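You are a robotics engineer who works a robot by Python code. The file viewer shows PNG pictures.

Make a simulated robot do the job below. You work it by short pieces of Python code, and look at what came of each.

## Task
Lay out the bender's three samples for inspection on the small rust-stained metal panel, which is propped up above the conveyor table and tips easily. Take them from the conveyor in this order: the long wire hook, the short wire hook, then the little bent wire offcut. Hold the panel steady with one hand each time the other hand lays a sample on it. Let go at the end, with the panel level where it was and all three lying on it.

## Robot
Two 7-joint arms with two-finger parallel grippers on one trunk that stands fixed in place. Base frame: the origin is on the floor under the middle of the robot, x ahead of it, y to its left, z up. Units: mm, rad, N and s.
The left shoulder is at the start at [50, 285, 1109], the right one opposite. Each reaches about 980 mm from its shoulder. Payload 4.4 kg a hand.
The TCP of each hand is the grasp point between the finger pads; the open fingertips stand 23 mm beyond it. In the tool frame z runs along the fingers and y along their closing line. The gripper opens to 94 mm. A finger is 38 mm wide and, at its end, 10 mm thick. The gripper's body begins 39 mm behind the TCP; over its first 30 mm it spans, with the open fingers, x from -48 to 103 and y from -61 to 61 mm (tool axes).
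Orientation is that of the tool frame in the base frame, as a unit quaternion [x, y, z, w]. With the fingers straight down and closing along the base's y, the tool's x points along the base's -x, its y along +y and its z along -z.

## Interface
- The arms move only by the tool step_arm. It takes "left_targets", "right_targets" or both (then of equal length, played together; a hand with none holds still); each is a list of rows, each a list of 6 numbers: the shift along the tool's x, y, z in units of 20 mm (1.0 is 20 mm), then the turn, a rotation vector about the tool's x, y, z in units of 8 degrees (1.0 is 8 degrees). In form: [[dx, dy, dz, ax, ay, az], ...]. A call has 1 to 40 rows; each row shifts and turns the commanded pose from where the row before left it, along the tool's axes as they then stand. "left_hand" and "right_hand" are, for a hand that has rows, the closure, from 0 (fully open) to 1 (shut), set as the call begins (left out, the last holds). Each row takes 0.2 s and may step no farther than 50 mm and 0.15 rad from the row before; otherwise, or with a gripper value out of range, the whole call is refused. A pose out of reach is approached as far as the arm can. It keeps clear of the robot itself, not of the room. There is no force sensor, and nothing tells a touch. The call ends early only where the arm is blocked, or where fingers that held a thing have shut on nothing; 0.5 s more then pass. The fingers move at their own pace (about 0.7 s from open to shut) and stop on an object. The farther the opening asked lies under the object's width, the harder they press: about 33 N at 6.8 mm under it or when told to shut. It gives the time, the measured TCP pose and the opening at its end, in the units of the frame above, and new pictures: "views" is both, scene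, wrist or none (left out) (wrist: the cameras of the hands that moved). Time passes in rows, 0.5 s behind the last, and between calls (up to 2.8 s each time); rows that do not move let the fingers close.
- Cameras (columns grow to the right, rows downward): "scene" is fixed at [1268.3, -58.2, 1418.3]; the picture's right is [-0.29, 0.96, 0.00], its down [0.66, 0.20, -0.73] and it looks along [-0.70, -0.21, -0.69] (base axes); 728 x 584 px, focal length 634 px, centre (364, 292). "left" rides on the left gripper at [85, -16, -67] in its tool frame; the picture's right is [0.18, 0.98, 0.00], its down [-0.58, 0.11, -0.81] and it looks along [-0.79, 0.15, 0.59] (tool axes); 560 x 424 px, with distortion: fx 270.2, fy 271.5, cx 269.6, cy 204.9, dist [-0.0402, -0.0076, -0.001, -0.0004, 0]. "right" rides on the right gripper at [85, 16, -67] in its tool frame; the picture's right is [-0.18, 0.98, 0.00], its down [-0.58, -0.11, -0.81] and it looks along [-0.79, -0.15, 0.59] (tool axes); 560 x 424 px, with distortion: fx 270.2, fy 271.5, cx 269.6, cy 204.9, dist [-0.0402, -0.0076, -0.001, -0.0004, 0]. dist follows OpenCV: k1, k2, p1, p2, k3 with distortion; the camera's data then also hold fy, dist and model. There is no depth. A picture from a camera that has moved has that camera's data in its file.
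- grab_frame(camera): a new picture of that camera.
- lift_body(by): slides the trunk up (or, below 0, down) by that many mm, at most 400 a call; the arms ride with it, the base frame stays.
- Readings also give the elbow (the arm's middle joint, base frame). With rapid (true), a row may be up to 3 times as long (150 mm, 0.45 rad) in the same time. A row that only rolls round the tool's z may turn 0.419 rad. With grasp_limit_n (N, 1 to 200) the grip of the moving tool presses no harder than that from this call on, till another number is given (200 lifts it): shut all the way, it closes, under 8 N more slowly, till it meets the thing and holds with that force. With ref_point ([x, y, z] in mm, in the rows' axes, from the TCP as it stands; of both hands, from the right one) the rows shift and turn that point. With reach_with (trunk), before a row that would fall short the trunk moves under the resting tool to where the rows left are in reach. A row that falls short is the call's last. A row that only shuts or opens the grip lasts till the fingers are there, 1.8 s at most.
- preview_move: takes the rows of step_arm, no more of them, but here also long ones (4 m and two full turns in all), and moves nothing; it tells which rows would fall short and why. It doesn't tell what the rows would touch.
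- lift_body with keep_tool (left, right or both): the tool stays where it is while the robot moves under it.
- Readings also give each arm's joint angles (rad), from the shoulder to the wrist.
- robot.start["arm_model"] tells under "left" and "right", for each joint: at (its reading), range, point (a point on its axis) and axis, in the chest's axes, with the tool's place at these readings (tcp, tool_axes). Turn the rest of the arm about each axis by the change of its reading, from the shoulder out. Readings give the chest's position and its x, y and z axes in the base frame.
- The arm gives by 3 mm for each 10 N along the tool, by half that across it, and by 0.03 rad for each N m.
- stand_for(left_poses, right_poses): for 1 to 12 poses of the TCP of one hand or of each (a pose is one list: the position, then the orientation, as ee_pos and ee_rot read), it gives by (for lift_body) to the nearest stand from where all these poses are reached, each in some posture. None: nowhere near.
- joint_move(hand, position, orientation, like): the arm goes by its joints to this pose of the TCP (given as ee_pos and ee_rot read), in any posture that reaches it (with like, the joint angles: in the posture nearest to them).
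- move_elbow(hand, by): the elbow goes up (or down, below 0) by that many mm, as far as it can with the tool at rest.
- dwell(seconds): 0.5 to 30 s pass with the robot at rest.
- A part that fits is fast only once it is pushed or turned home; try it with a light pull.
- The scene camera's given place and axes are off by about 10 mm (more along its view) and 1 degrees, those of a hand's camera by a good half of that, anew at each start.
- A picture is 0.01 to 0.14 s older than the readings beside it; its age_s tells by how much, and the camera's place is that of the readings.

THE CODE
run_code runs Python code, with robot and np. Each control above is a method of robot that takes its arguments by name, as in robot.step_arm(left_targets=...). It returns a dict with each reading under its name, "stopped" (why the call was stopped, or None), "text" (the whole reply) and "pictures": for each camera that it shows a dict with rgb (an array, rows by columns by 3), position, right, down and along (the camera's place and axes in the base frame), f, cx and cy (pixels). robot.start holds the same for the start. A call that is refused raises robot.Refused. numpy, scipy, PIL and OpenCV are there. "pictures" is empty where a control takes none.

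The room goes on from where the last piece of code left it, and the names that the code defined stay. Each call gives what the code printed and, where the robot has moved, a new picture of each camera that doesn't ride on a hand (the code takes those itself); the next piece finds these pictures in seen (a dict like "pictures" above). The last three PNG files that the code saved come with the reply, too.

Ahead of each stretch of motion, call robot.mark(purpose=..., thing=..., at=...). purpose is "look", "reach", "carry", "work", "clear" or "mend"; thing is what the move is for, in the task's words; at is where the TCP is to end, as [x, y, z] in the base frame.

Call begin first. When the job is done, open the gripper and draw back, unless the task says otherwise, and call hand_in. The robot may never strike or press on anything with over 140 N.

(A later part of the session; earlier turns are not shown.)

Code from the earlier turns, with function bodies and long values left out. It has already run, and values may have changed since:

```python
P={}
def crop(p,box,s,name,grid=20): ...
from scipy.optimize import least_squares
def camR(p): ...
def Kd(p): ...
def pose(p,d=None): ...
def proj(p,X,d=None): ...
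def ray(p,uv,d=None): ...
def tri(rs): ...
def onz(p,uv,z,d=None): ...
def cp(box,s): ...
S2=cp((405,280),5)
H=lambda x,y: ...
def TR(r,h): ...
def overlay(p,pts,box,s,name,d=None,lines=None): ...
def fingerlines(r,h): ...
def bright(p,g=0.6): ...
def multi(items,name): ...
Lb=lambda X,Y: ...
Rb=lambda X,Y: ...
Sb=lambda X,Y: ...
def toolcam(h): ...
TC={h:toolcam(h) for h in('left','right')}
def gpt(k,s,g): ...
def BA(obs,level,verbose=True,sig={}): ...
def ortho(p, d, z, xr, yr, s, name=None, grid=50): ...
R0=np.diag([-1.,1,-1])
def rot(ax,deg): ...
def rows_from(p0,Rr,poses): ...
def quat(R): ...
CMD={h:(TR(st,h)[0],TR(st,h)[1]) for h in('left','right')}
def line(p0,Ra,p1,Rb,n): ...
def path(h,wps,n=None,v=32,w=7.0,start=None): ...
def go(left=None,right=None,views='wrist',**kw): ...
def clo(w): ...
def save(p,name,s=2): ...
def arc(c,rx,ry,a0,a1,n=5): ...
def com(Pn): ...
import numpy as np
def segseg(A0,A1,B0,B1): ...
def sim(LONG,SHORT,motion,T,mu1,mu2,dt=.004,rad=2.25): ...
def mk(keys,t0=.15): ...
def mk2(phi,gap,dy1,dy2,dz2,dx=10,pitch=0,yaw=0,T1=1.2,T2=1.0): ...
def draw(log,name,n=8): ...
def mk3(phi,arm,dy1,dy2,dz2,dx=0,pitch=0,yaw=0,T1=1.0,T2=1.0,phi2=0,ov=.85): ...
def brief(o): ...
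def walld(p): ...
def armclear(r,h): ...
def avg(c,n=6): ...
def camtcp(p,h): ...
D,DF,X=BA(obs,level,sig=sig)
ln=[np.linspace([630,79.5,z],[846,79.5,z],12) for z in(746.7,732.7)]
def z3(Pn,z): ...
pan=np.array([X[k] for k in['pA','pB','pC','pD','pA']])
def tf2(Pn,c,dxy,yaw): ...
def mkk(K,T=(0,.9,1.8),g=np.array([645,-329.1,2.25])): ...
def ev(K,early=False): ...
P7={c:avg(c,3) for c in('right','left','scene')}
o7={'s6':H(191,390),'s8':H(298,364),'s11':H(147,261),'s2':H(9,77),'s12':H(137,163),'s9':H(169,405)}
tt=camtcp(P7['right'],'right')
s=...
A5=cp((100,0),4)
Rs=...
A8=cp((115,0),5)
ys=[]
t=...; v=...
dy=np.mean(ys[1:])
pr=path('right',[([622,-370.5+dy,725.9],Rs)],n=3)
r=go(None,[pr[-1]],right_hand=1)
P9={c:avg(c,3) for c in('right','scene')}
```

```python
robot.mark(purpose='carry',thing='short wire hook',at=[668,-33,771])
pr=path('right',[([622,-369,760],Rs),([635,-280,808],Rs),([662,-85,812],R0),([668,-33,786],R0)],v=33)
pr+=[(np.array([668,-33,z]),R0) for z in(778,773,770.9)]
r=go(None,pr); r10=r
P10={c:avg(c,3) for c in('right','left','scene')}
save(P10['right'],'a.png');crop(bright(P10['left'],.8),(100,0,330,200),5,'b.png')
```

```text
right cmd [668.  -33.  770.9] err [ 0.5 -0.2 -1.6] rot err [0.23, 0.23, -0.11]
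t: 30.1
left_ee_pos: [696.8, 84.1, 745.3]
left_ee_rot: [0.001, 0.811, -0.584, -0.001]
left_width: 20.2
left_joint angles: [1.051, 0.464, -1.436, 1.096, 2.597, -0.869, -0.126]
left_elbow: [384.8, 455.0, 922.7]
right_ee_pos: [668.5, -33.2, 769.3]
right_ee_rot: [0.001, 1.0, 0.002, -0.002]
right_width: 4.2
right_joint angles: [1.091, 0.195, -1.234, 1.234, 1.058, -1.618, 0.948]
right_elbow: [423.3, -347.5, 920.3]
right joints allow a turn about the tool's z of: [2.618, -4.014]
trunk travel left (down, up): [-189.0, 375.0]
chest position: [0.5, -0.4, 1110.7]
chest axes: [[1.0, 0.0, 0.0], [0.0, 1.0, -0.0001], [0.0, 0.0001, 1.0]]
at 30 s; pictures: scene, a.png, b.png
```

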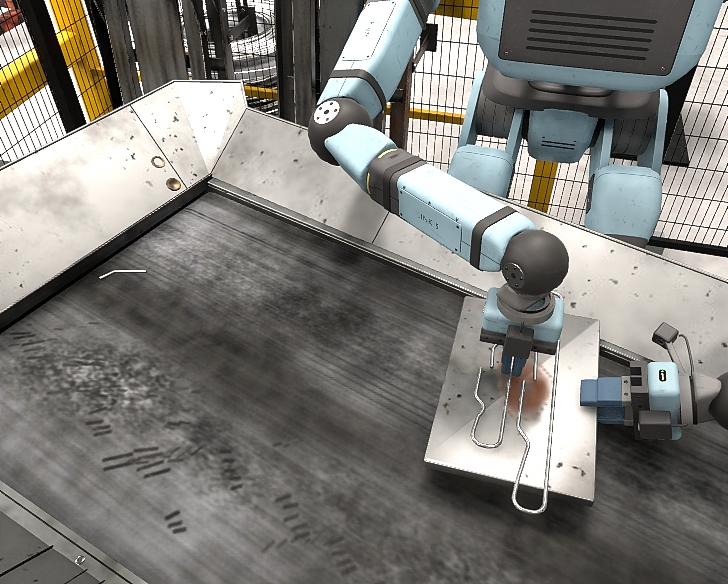

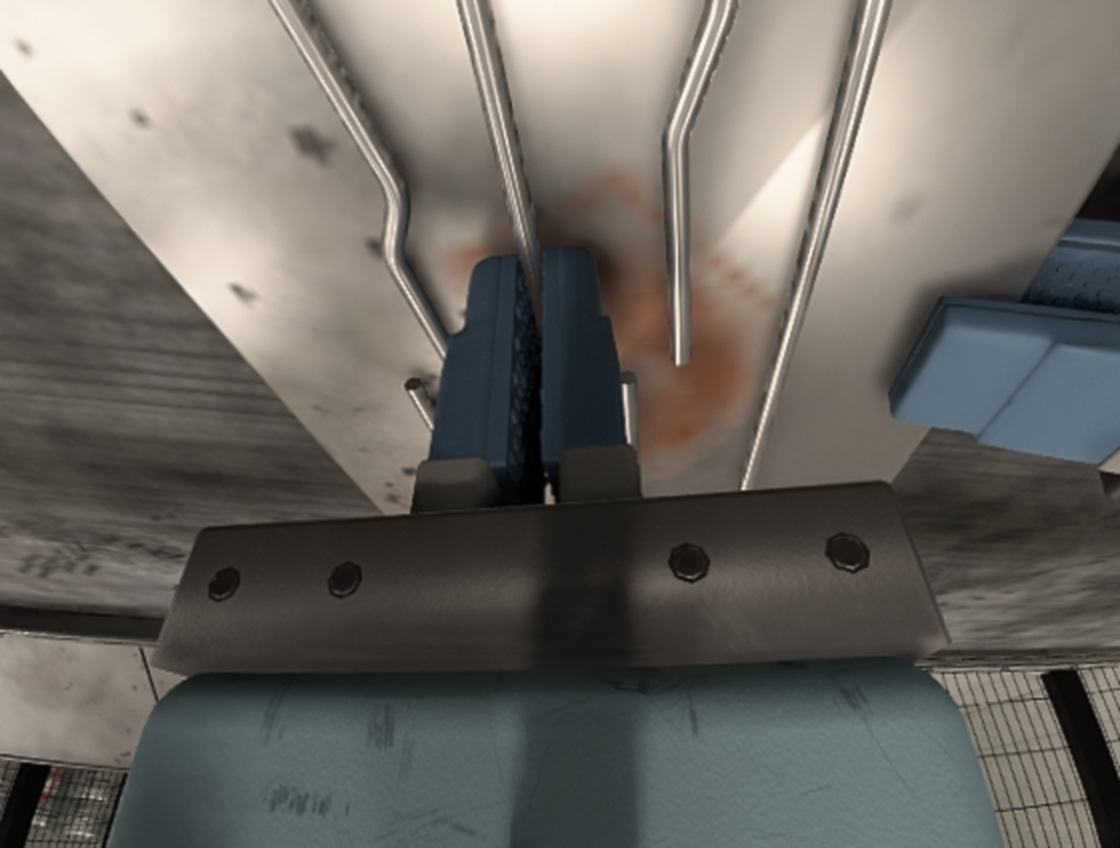

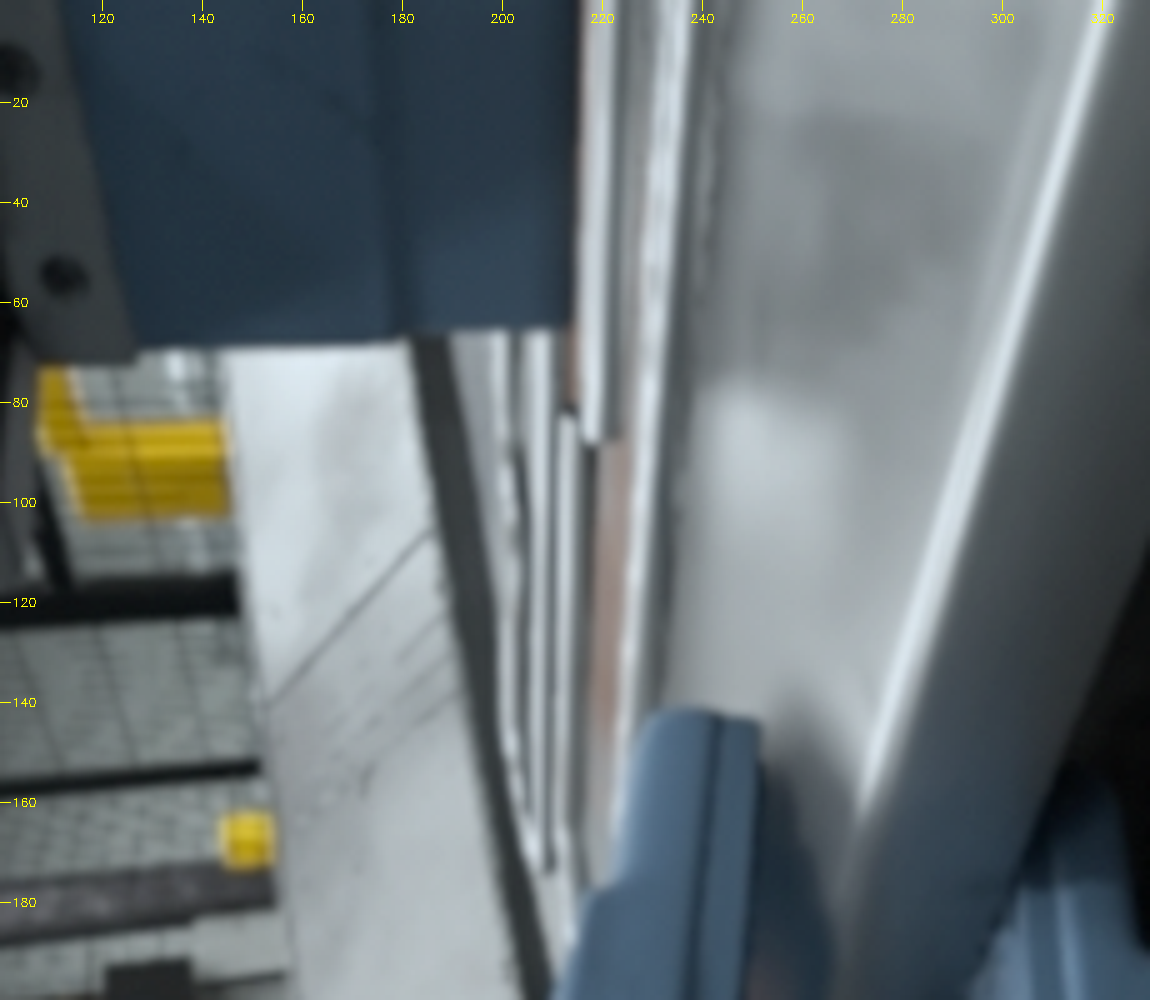

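```python
robot.mark(purpose='clear',thing='short wire hook',at=[668,-33,771])
r=go(None,[pr[-1]],right_hand=clo(15),views='none')
assert r['right_width']>13
robot.mark(purpose='reach',thing='little bent wire offcut',at=[589,-687,726])
Ro=rot('z',-75.3)@R0
pr=path('right',[([668,-33,792],R0),([660,-100,824],rot('z',-6)@R0),([600,-610,812],rot('z',-70)@R0),([589,-686,770],Ro),([589,-686,745],Ro)],v=38)
print(robot.preview_move(right_targets=rows_from(*CMD['right'],pr))['text'])
r=go(None,pr); r11=r
P11={c:avg(c,3) for c in('right','scene')}
save(P11['right'],'a.png')
crop(P11['scene'],(40,170,200,300),7,'b.png',grid=10)
ortho(P11['scene'],D['scene'],749,(490,900),(-140,110),2.5,'c.png',grid=20);None
```

```text
right cmd [668.  -33.  770.9] err [ 0.9 -0.7 -1.3] rot err [-0.23, 0.23, -0.11]
t: 30.9
left_ee_pos: [696.8, 84.2, 745.2]
left_ee_rot: [-0.001, 0.811, -0.585, -0.001]
left_width: 20.2
left_joint angles: [1.051, 0.464, -1.436, 1.094, 2.599, -0.869, -0.126]
left_elbow: [384.8, 455.0, 922.7]
right_ee_pos: [668.9, -33.7, 769.6]
right_ee_rot: [0.001, 1.0, -0.002, -0.002]
right_width: 14.9
right_joint angles: [1.091, 0.194, -1.237, 1.232, 1.052, -1.618, 0.949]
right_elbow: [424.4, -347.0, 925.4]
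right joints allow a turn about the tool's z of: [2.618, -4.014]
trunk travel left (down, up): [-189.0, 375.0]
chest position: [0.5, -0.4, 1110.6]
chest axes: [[1.0, 0.0, 0.0], [0.0, 1.0, -0.0001], [0.0, 0.0001, 1.0]]
every row is in reach
right cmd [ 589. -686.  745.] err [ 0.8  0.1 -1.5] rot err [0.16, 0.02, 0.25]
t: 35.7
left_ee_pos: [696.8, 84.2, 745.2]
left_ee_rot: [-0.001, 0.811, -0.585, -0.002]
left_width: 20.2
left_joint angles: [1.051, 0.466, -1.435, 1.098, 2.597, -0.867, -0.124]
left_elbow: [384.7, 457.3, 919.5]
right_ee_pos: [589.8, -685.9, 743.5]
right_ee_rot: [0.609, 0.793, 0.001, -0.001]
right_width: 15.0
right_joint angles: [0.766, 1.119, -0.871, 1.185, 1.293, -1.408, 1.281]
right_elbow: [194.3, -655.6, 976.9]
right joints allow a turn about the tool's z of: [1.745, -4.189]
trunk travel left (down, up): [-189.0, 375.0]
chest position: [-0.1, 0.8, 1109.9]
chest axes: [[1.0, -0.0001, -0.0002], [0.0001, 1.0, -0.0001], [0.0002, 0.0001, 1.0]]
at 36 s; pictures: scene, a.png, b.png, c.png
```

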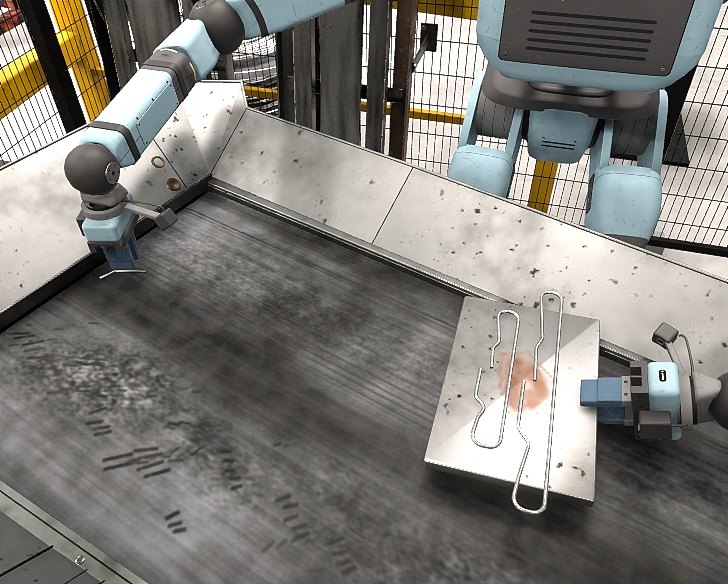

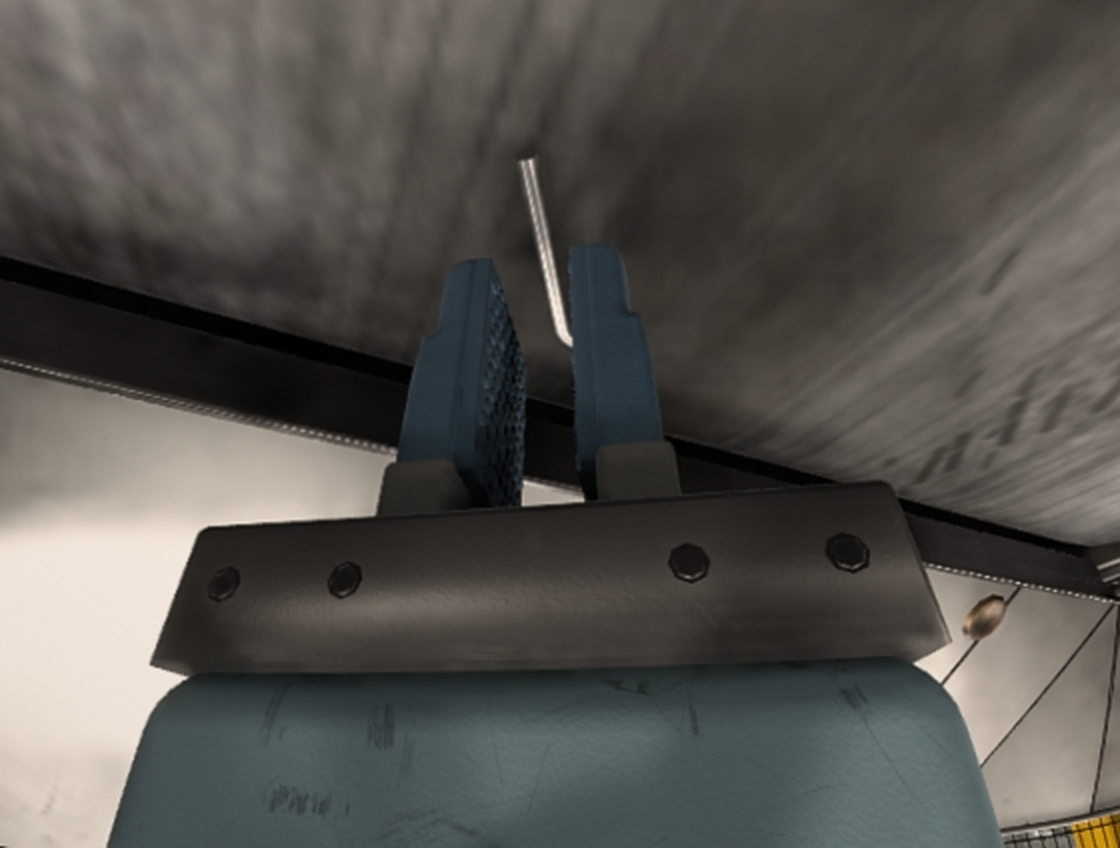

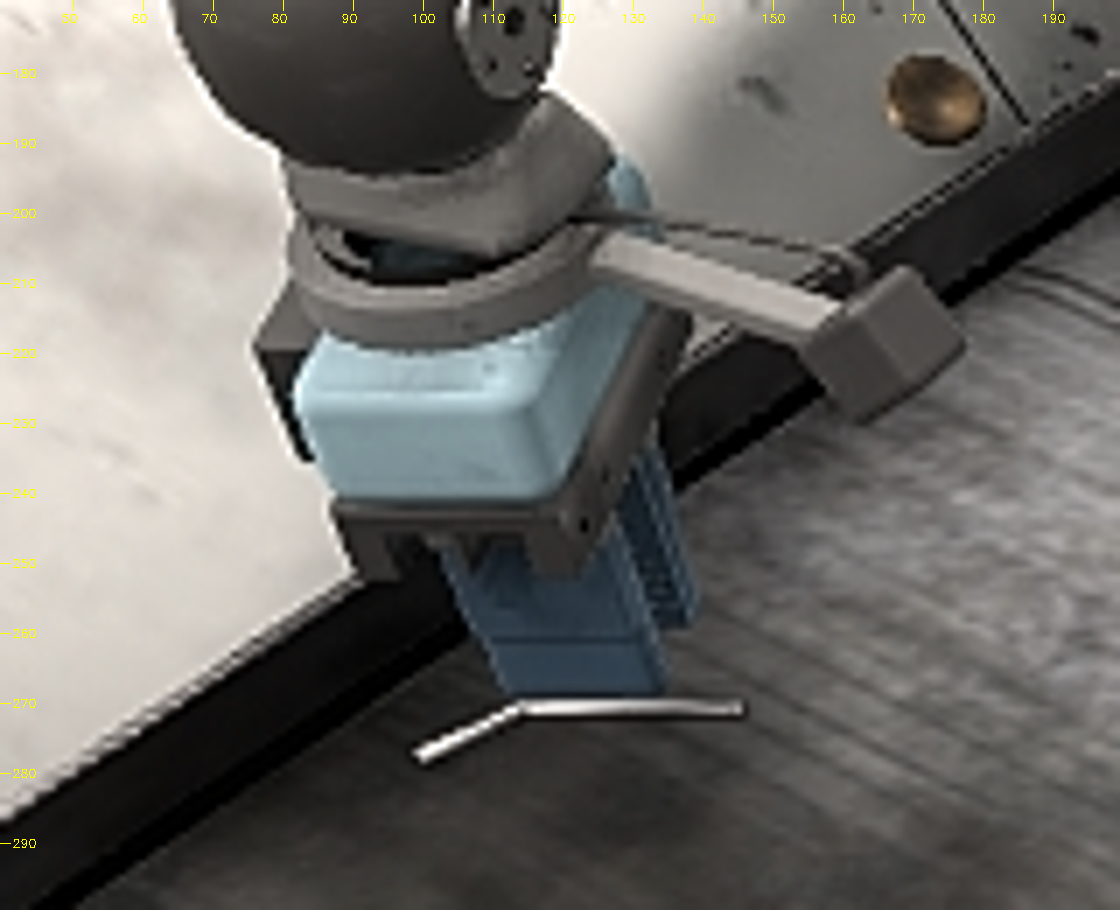

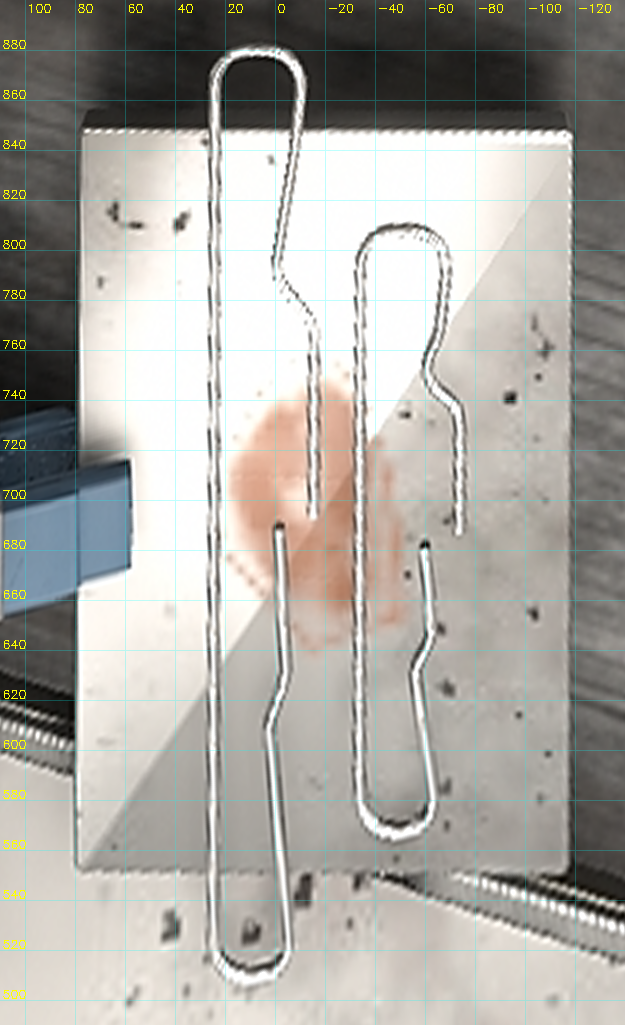

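```python
S11=cp((40,170),7)
Rt_=camR(P11['right'])@camR(TC['right']).T; tt=camtcp(P11['right'],'right'); print(tt)
gp2=np.array([[25.8,39.5,-48.2],[18.4,16.8,22],[-18.4,16.8,22]])
e=proj(P['scene'],gp2@Rt_.T+tt,D['scene'])-np.array([S11(585,524),S11(665,694),S11(508,694)]); print(e)
for a,b in[(S11(745,709),H(527,156)),(S11(520,708),H(563,338))]:
    Xk,er=tri([ray(P['scene'],np.array(a)+e.mean(0),D['scene']),ray(P11['right'],b,D['right'])]); print(Xk,Rt_.T@(Xk-tt),np.array(er))
    t,v=ray(TC['right'],b,D['right']); print(t+v*(39.7-t[2])/v[2])
crop(bright(P11['right'],.7),(230,60,320,190),8,'a.png',grid=10)
```

```text
[ 589.8 -686.3  742.5]
[[-0.6  2.4]
 [-0.7  2. ]
 [ 0.1  2.2]]
[ 583.1 -657.8  701.2] [29.2  0.9 41.5] [0.3 0.3]
[30.4  1.2 39.7]
[ 597.6 -711.5  702. ] [-26.5   1.   40.4] [0. 0.]
[-25.8   1.1  39.7]
at 36 s; pictures: a.png
```

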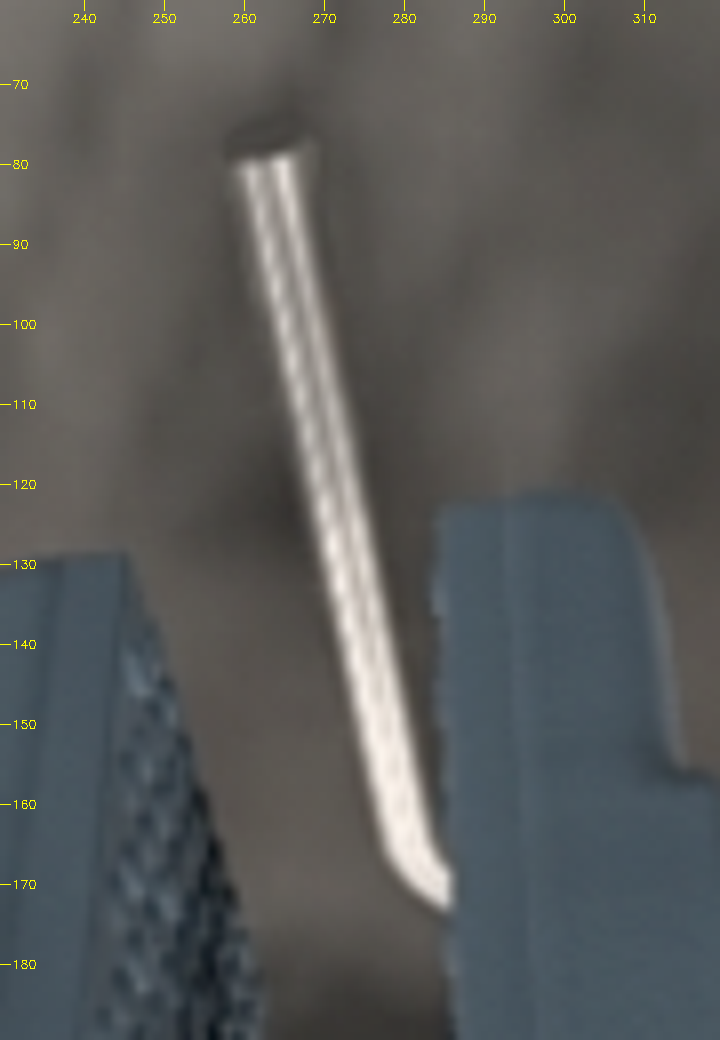

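```python
pr=path('right',[([589.9,-685.8,725.4],Ro)],n=3)
r=go(None,pr,views='none')
r=go(None,[pr[-1]],right_hand=1); r12=r
P12={c:avg(c,3) for c in('right','scene')}
crop(bright(P12['right'],.7),(190,60,350,260),5,'a.png')
crop(P12['scene'],(40,170,200,300),7,'b.png',grid=10)
```

```text
right cmd [ 589.9 -685.8  725.4] err [ 0.9 -0.4 -1.6] rot err [0.16, 0.02, 0.25]
t: 36.8
left_ee_pos: [696.8, 84.2, 745.2]
left_ee_rot: [-0.001, 0.811, -0.585, -0.002]
left_width: 20.2
left_joint angles: [1.051, 0.466, -1.435, 1.098, 2.597, -0.867, -0.124]
left_elbow: [384.7, 457.3, 919.5]
right_ee_pos: [590.8, -686.2, 723.8]
right_ee_rot: [0.609, 0.793, 0.001, -0.001]
right_width: 15.0
right_joint angles: [0.75, 1.098, -0.873, 1.155, 1.285, -1.381, 1.271]
right_elbow: [200.6, -651.5, 967.0]
right joints allow a turn about the tool's z of: [1.745, -4.189]
trunk travel left (down, up): [-189.0, 375.0]
chest position: [-0.2, 0.8, 1109.9]
chest axes: [[1.0, 0.0, -0.0002], [0.0, 1.0, -0.0001], [0.0002, 0.0001, 1.0]]
right cmd [ 589.9 -685.8  725.4] err [ 1.  -0.5 -1.8] rot err [0.16, 0.02, 0.25]
t: 37.3
left_ee_pos: [696.8, 84.2, 745.2]
left_ee_rot: [-0.001, 0.811, -0.585, -0.002]
left_width: 20.2
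left_joint angles: [1.051, 0.466, -1.435, 1.098, 2.597, -0.867, -0.124]
left_elbow: [384.7, 457.3, 919.5]
right_ee_pos: [590.9, -686.3, 723.6]
right_ee_rot: [0.609, 0.793, 0.001, -0.001]
right_width: 4.0
right_joint angles: [0.75, 1.096, -0.874, 1.155, 1.285, -1.381, 1.271]
right_elbow: [200.6, -651.5, 967.0]
right joints allow a turn about the tool's z of: [1.745, -4.189]
trunk travel left (down, up): [-189.0, 375.0]
chest position: [-0.2, 0.8, 1109.9]
chest axes: [[1.0, 0.0, -0.0002], [0.0, 1.0, -0.0001], [0.0002, 0.0001, 1.0]]
at 37 s; pictures: scene, a.png, b.png
```

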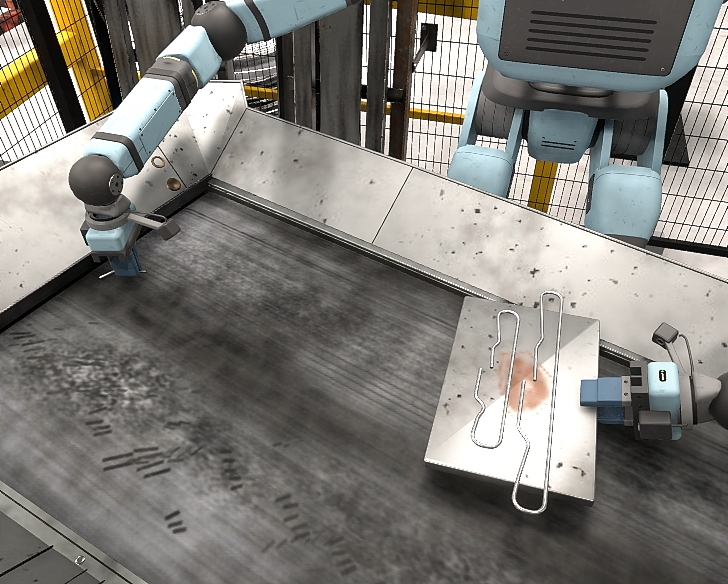

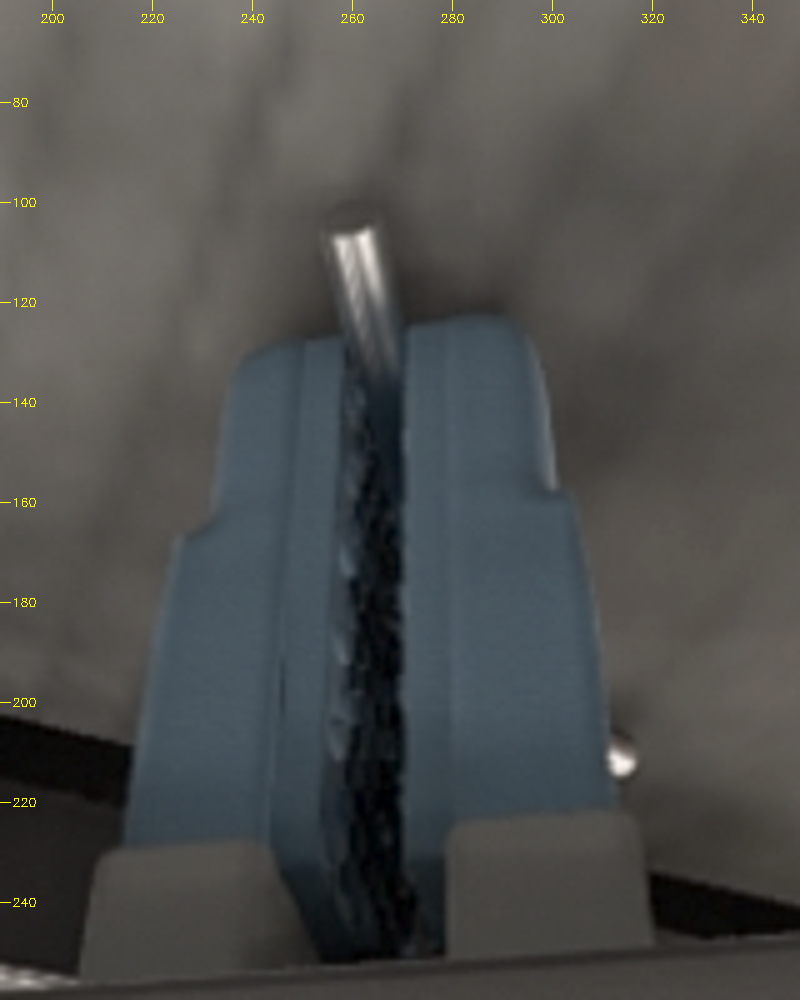

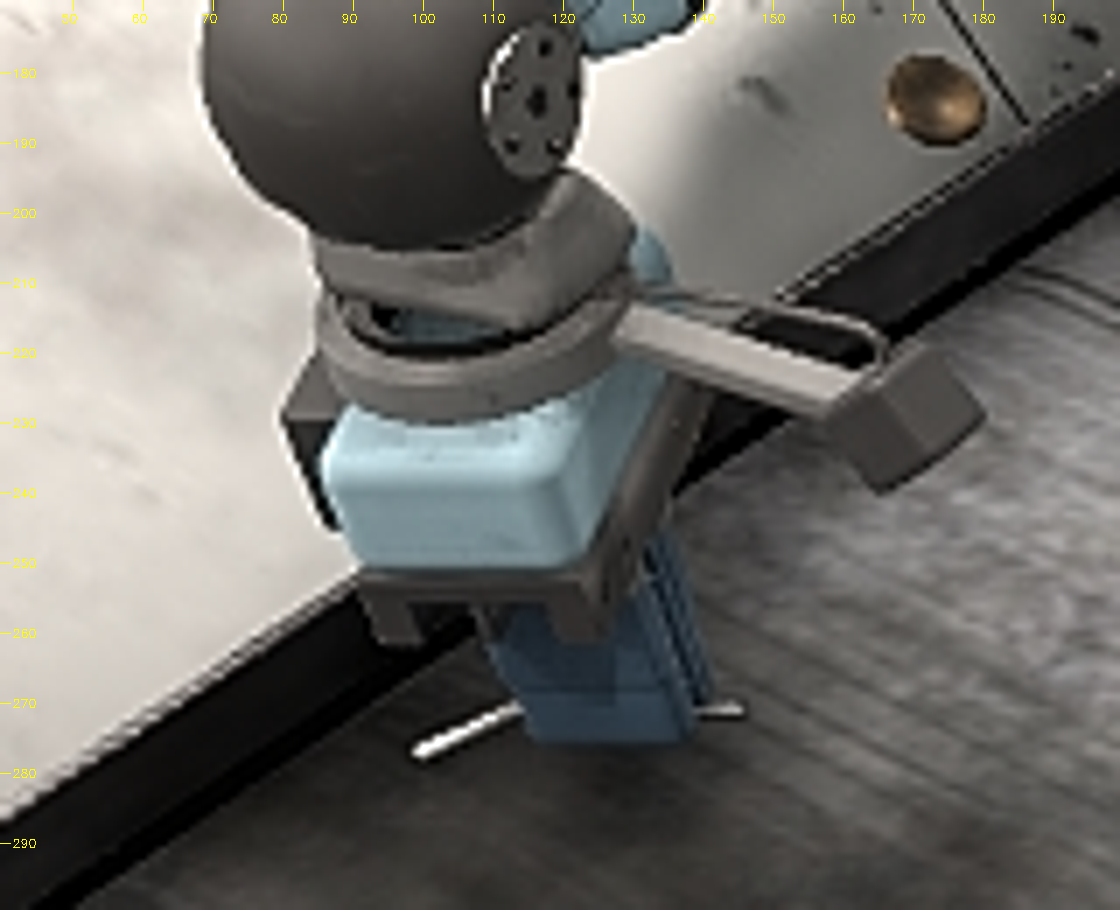

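```python
robot.mark(purpose='carry',thing='little bent wire offcut',at=[771,-91,771])
Rp=rot('z',-9)@R0
pr=path('right',[([590,-683,760],Ro),([615,-590,808],rot('z',-66)@R0),([756,-140,812],rot('z',-12)@R0),([771,-91,786],Rp)],v=37)
pr+=[(np.array([771,-91,z]),Rp) for z in(778,773,770.8)]
print(robot.preview_move(right_targets=rows_from(*CMD['right'],pr))['text'])
r=go(None,pr); r13=r
P13={c:avg(c,3) for c in('right','left','scene')}
save(P13['right'],'a.png');crop(bright(P13['left'],.8),(130,40,300,200),6,'b.png')
overlay(P13['scene'],None,(390,270,640,530),4,'c.png',d=D['scene'],lines=[pan])
```

```text
every row is in reach
right cmd [771.  -91.  770.8] err [ 2.4 -1.6 -1.8] rot err [-0.01, -0.11, -0.18]
t: 42.4
left_ee_pos: [696.8, 84.1, 745.2]
left_ee_rot: [-0.001, 0.811, -0.585, -0.001]
left_width: 20.2
left_joint angles: [1.051, 0.464, -1.435, 1.098, 2.595, -0.867, -0.124]
left_elbow: [384.7, 457.3, 919.5]
right_ee_pos: [773.4, -92.6, 769.0]
right_ee_rot: [0.08, 0.997, 0.0, 0.001]
right_width: 4.0
right_joint angles: [1.171, 0.113, -1.169, 0.82, 1.045, -1.539, 0.792]
right_elbow: [440.0, -319.3, 954.7]
right joints allow a turn about the tool's z of: [2.269, -3.84]
trunk travel left (down, up): [-189.0, 375.0]
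chest position: [-0.3, 0.7, 1110.2]
chest axes: [[1.0, 0.0, 0.0], [0.0, 1.0, 0.0], [0.0, 0.0, 1.0]]
at 42 s; pictures: scene, a.png, b.png, c.png
```

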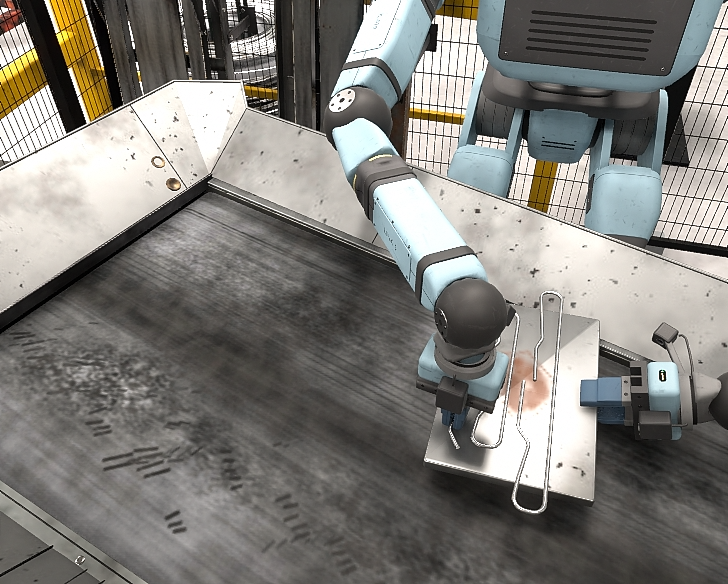

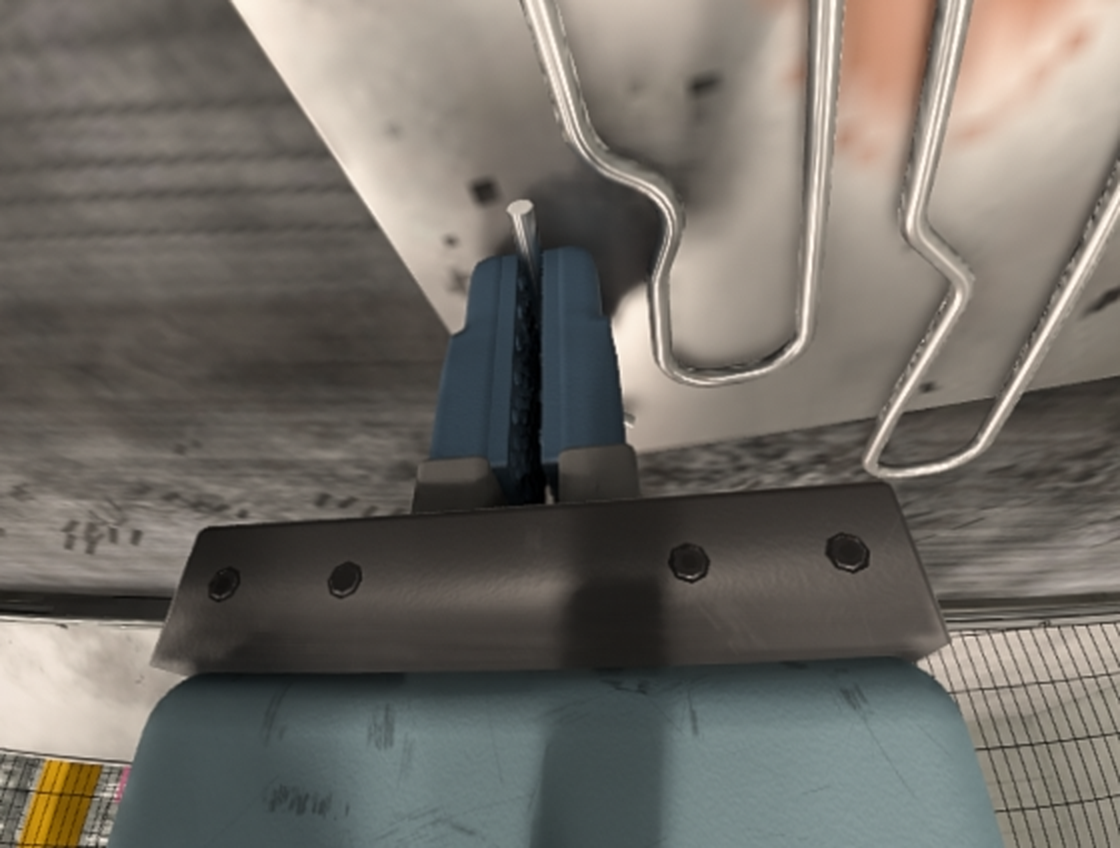

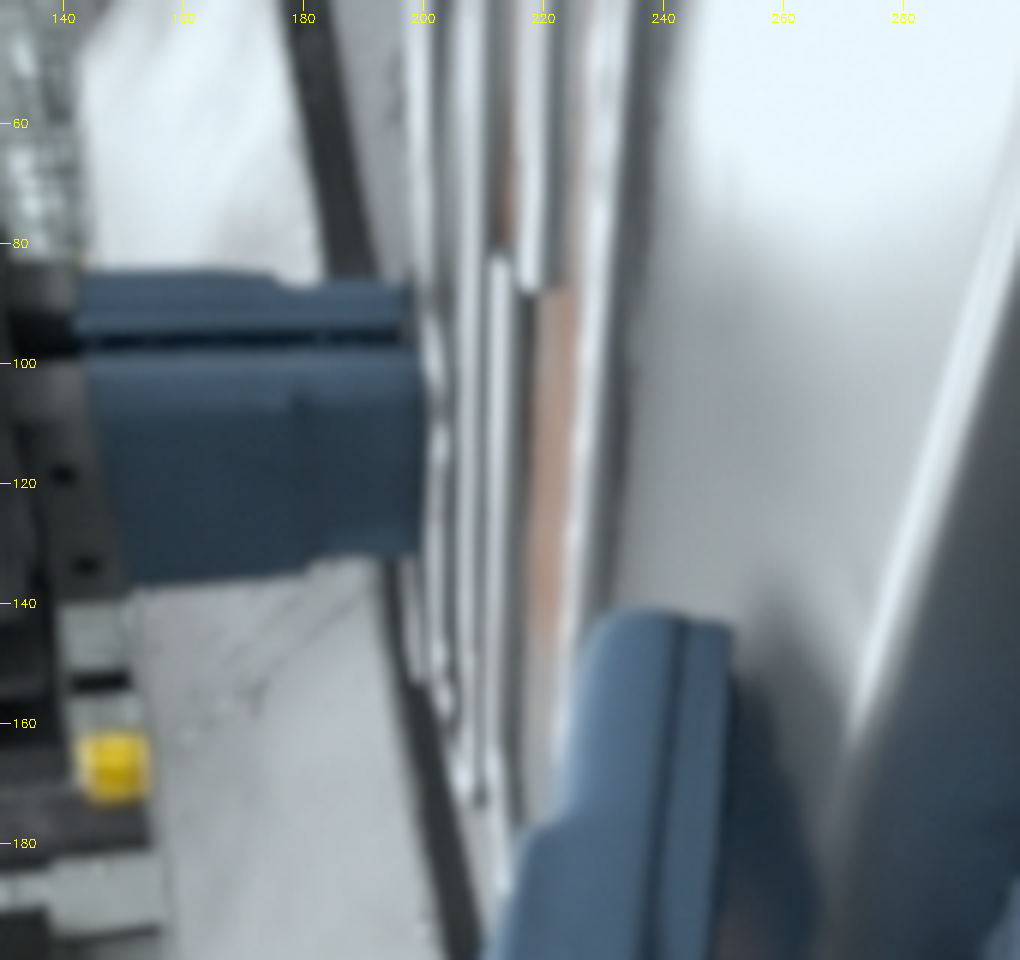

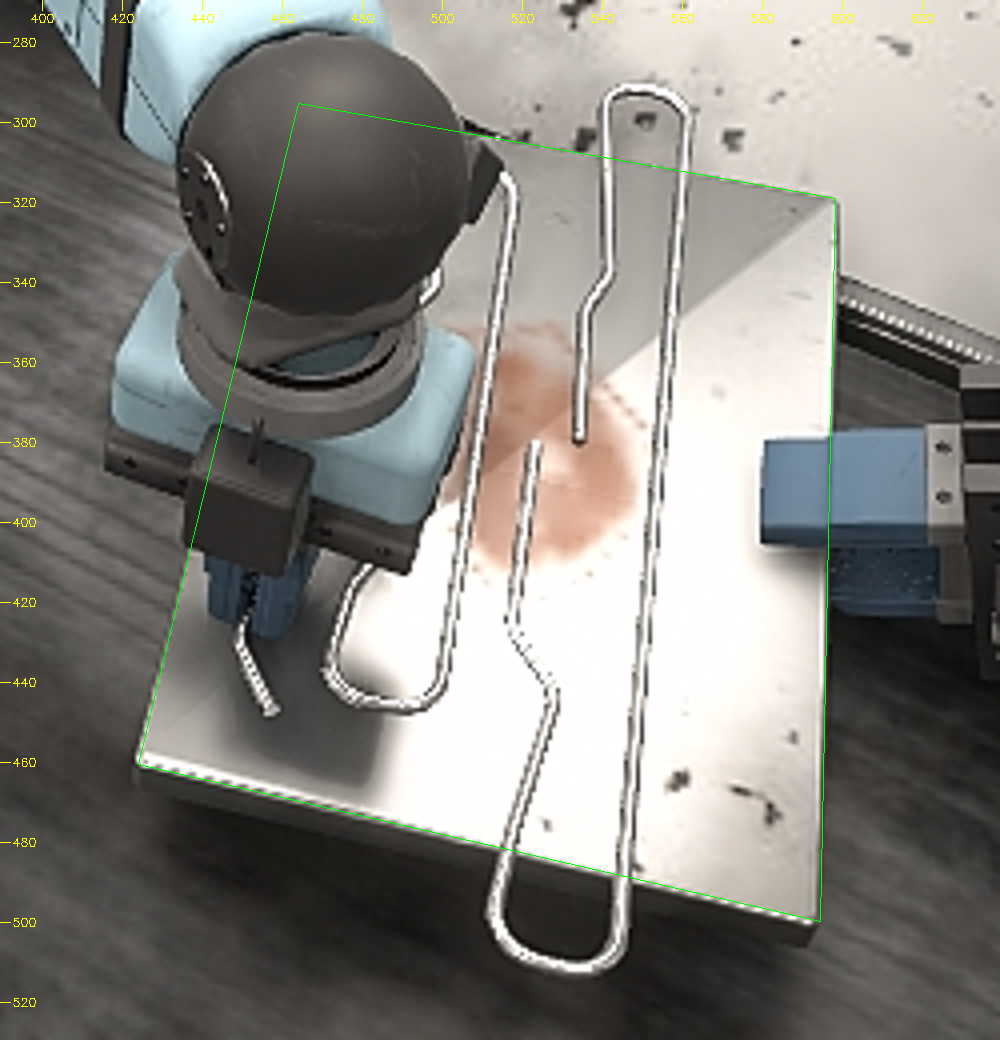

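```python
o13={'s6':H(484,191),'s9':H(451,241),'s8':H(705,86)}
tt=camtcp(P13['right'],'right')
s=least_squares(lambda d:(proj(P13['right'],np.array([X[k] for k in o13])-d,D['right'])-np.array(list(o13.values()))).ravel(),np.zeros(3)); print(tt,'tcp in map',tt+s.x,s.fun)
assert (tt+s.x)[2]<772.5
robot.mark(purpose='clear',thing='little bent wire offcut',at=[600,-300,900])
r=go(None,[pr[-1]],right_hand=clo(15),views='none')
assert r['right_width']>13
pr=path('right',[([771,-91,795],Rp),([730,-140,850],Rp),([600,-300,900],R0)],v=34)
r=go(None,pr[:4],views='none')
r=go(None,pr[4:],right_hand=0); r14=r
P14={c:avg(c,3) for c in('left','scene')}
overlay(P14['scene'],None,(390,270,640,530),4,'a.png',d=D['scene'],lines=[pan])
ortho(P14['scene'],D['scene'],749,(490,900),(-140,110),2.5,'b.png',grid=20);None
```

```text
[773.3 -93.2 769. ] tcp in map [772.8 -92.9 770.1] [ 0.5  0.4  0.3  0.9 -0.6 -1.1]
right cmd [771.  -91.  770.8] err [ 2.1 -1.4 -2.2] rot err [-0.01, -0.11, -0.18]
t: 43.4
left_ee_pos: [696.8, 84.1, 745.2]
left_ee_rot: [-0.001, 0.811, -0.585, -0.002]
left_width: 20.2
left_joint angles: [1.051, 0.464, -1.435, 1.098, 2.597, -0.867, -0.124]
left_elbow: [384.7, 457.3, 919.5]
right_ee_pos: [773.1, -92.4, 768.6]
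right_ee_rot: [0.08, 0.997, 0.0, 0.001]
right_width: 14.7
right_joint angles: [1.171, 0.115, -1.169, 0.822, 1.044, -1.539, 0.794]
right_elbow: [440.3, -313.3, 952.6]
right joints allow a turn about the tool's z of: [2.269, -3.84]
trunk travel left (down, up): [-189.0, 375.0]
chest position: [-0.1, 0.8, 1110.1]
chest axes: [[1.0, 0.0, -0.0002], [0.0, 1.0, -0.0001], [0.0002, 0.0001, 1.0]]
right cmd [ 738.3 -130.1  843.9] err [ 0.8 -0.6 -1.5] rot err [-0.03, -0.34, -0.29]
t: 44.7
left_ee_pos: [696.8, 84.2, 745.1]
left_ee_rot: [-0.001, 0.81, -0.586, -0.001]
left_width: 20.2
left_joint angles: [1.051, 0.466, -1.435, 1.098, 2.595, -0.867, -0.122]
left_elbow: [384.7, 457.3, 919.5]
right_ee_pos: [739.1, -130.7, 842.4]
right_ee_rot: [0.081, 0.997, 0.0, 0.003]
right_width: 14.7
right_joint angles: [1.194, 0.288, -1.136, 1.136, 1.101, -1.686, 0.899]
right_elbow: [431.6, -387.9, 964.8]
right joints allow a turn about the tool's z of: [2.793, -3.84]
trunk travel left (down, up): [-189.0, 375.0]
chest position: [-0.1, 1.1, 1109.8]
chest axes: [[1.0, 0.0, -0.0003], [0.0, 1.0, -0.0004], [0.0003, 0.0004, 1.0]]
right cmd [ 600. -300.  900.] err [1.1 1.1 0.1] rot err [-0.23, 0.11, 0.0]
t: 46.7
left_ee_pos: [696.9, 84.2, 745.1]
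left_ee_rot: [0.0, 0.81, -0.586, -0.001]
left_width: 20.2
left_joint angles: [1.049, 0.464, -1.433, 1.096, 2.595, -0.869, -0.124]
left_elbow: [386.0, 456.1, 920.2]
right_ee_pos: [601.1, -298.9, 900.1]
right_ee_rot: [0.0, 1.0, -0.002, -0.001]
right_width: 93.8
right_joint angles: [1.08, 0.801, -1.021, 1.761, 1.267, -1.808, 0.831]
right_elbow: [321.1, -574.7, 972.9]
right joints allow a turn about the tool's z of: [2.269, -3.84]
trunk travel left (down, up): [-189.0, 375.0]
chest position: [-0.2, 0.8, 1110.2]
chest axes: [[1.0, 0.0, -0.0001], [0.0, 1.0, -0.0001], [0.0001, 0.0001, 1.0]]
at 47 s; pictures: scene, a.png, b.png
```

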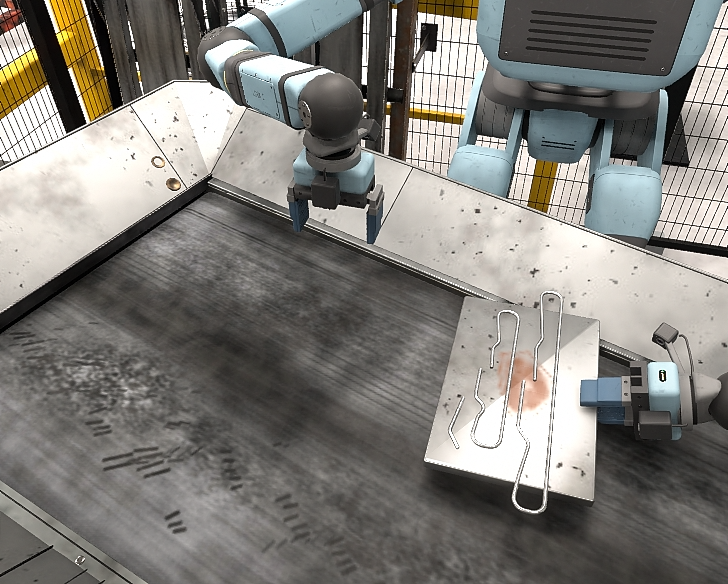

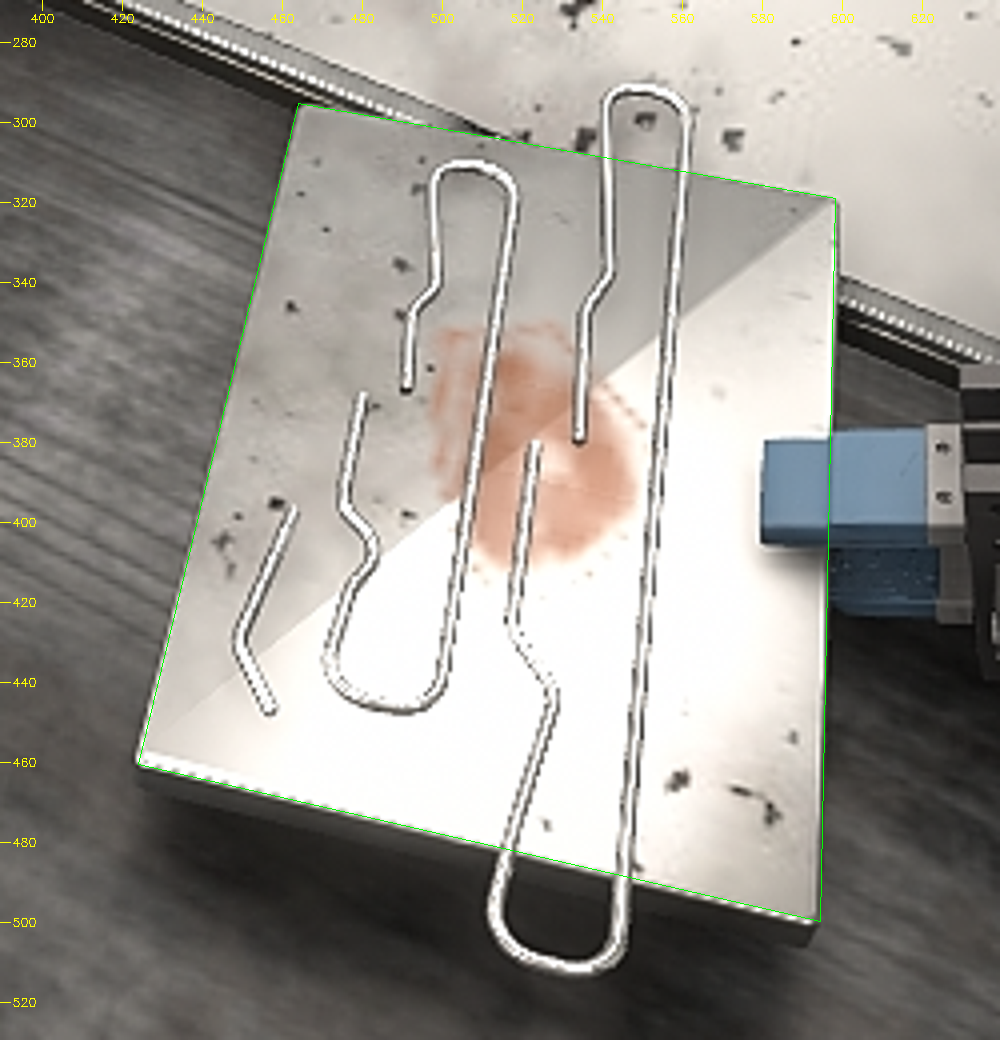

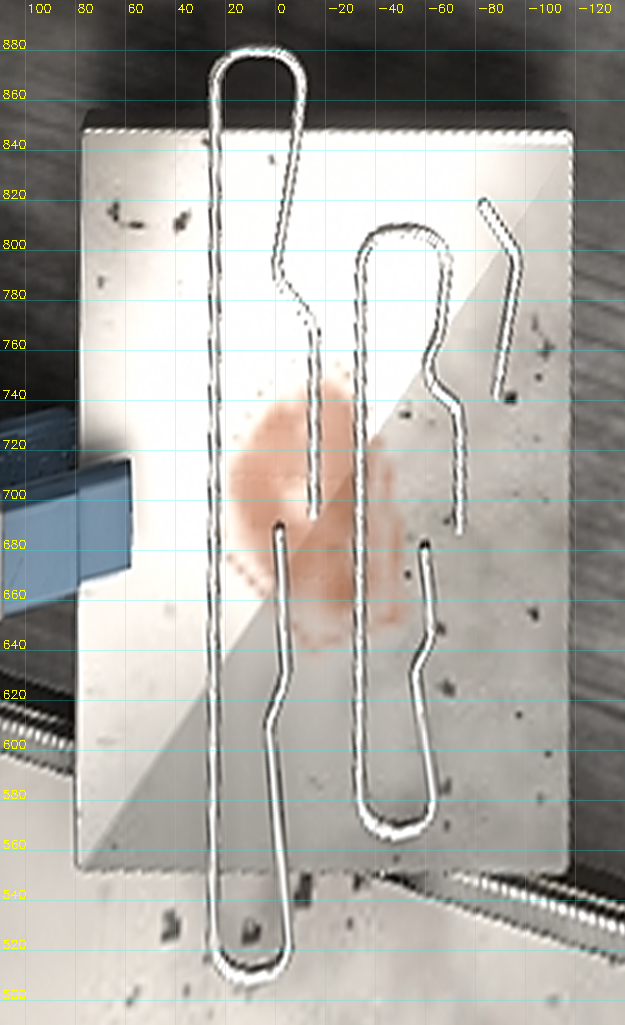

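```python
robot.mark(purpose='clear',thing='metal panel',at=[680,200,900])
r=go([CMD['left']],None,left_hand=clo(37)); r15=r
P15={c:avg(c,3) for c in('left','scene')}
overlay(P15['scene'],None,(390,270,640,530),4,'a.png',d=D['scene'],lines=[pan])
overlay(bright(P15['left'],.6),None,(170,0,400,300),3,'b.png',d=D['left'],lines=ln)
```

```text
left cmd [697.   85.  745.5] err [-0.1 -0.9 -0.2] rot err [-0.29, 0.41, -0.01]
t: 47.5
left_ee_pos: [696.9, 84.1, 745.3]
left_ee_rot: [-0.002, 0.813, -0.583, -0.003]
left_width: 36.9
left_joint angles: [1.052, 0.464, -1.438, 1.098, 2.592, -0.867, -0.115]
left_elbow: [386.5, 456.7, 923.1]
right_ee_pos: [601.3, -299.7, 899.3]
right_ee_rot: [0.001, 1.0, -0.003, -0.001]
right_width: 93.8
right_joint angles: [1.08, 0.801, -1.021, 1.758, 1.267, -1.808, 0.829]
right_elbow: [321.1, -574.7, 972.9]
left joints allow a turn about the tool's z of: [3.142, -3.142]
trunk travel left (down, up): [-189.0, 375.0]
chest position: [-0.3, 0.7, 1110.2]
chest axes: [[1.0, 0.0, 0.0], [0.0, 1.0, -0.0001], [0.0, 0.0001, 1.0]]
at 48 s; pictures: scene, a.png, b.png
```

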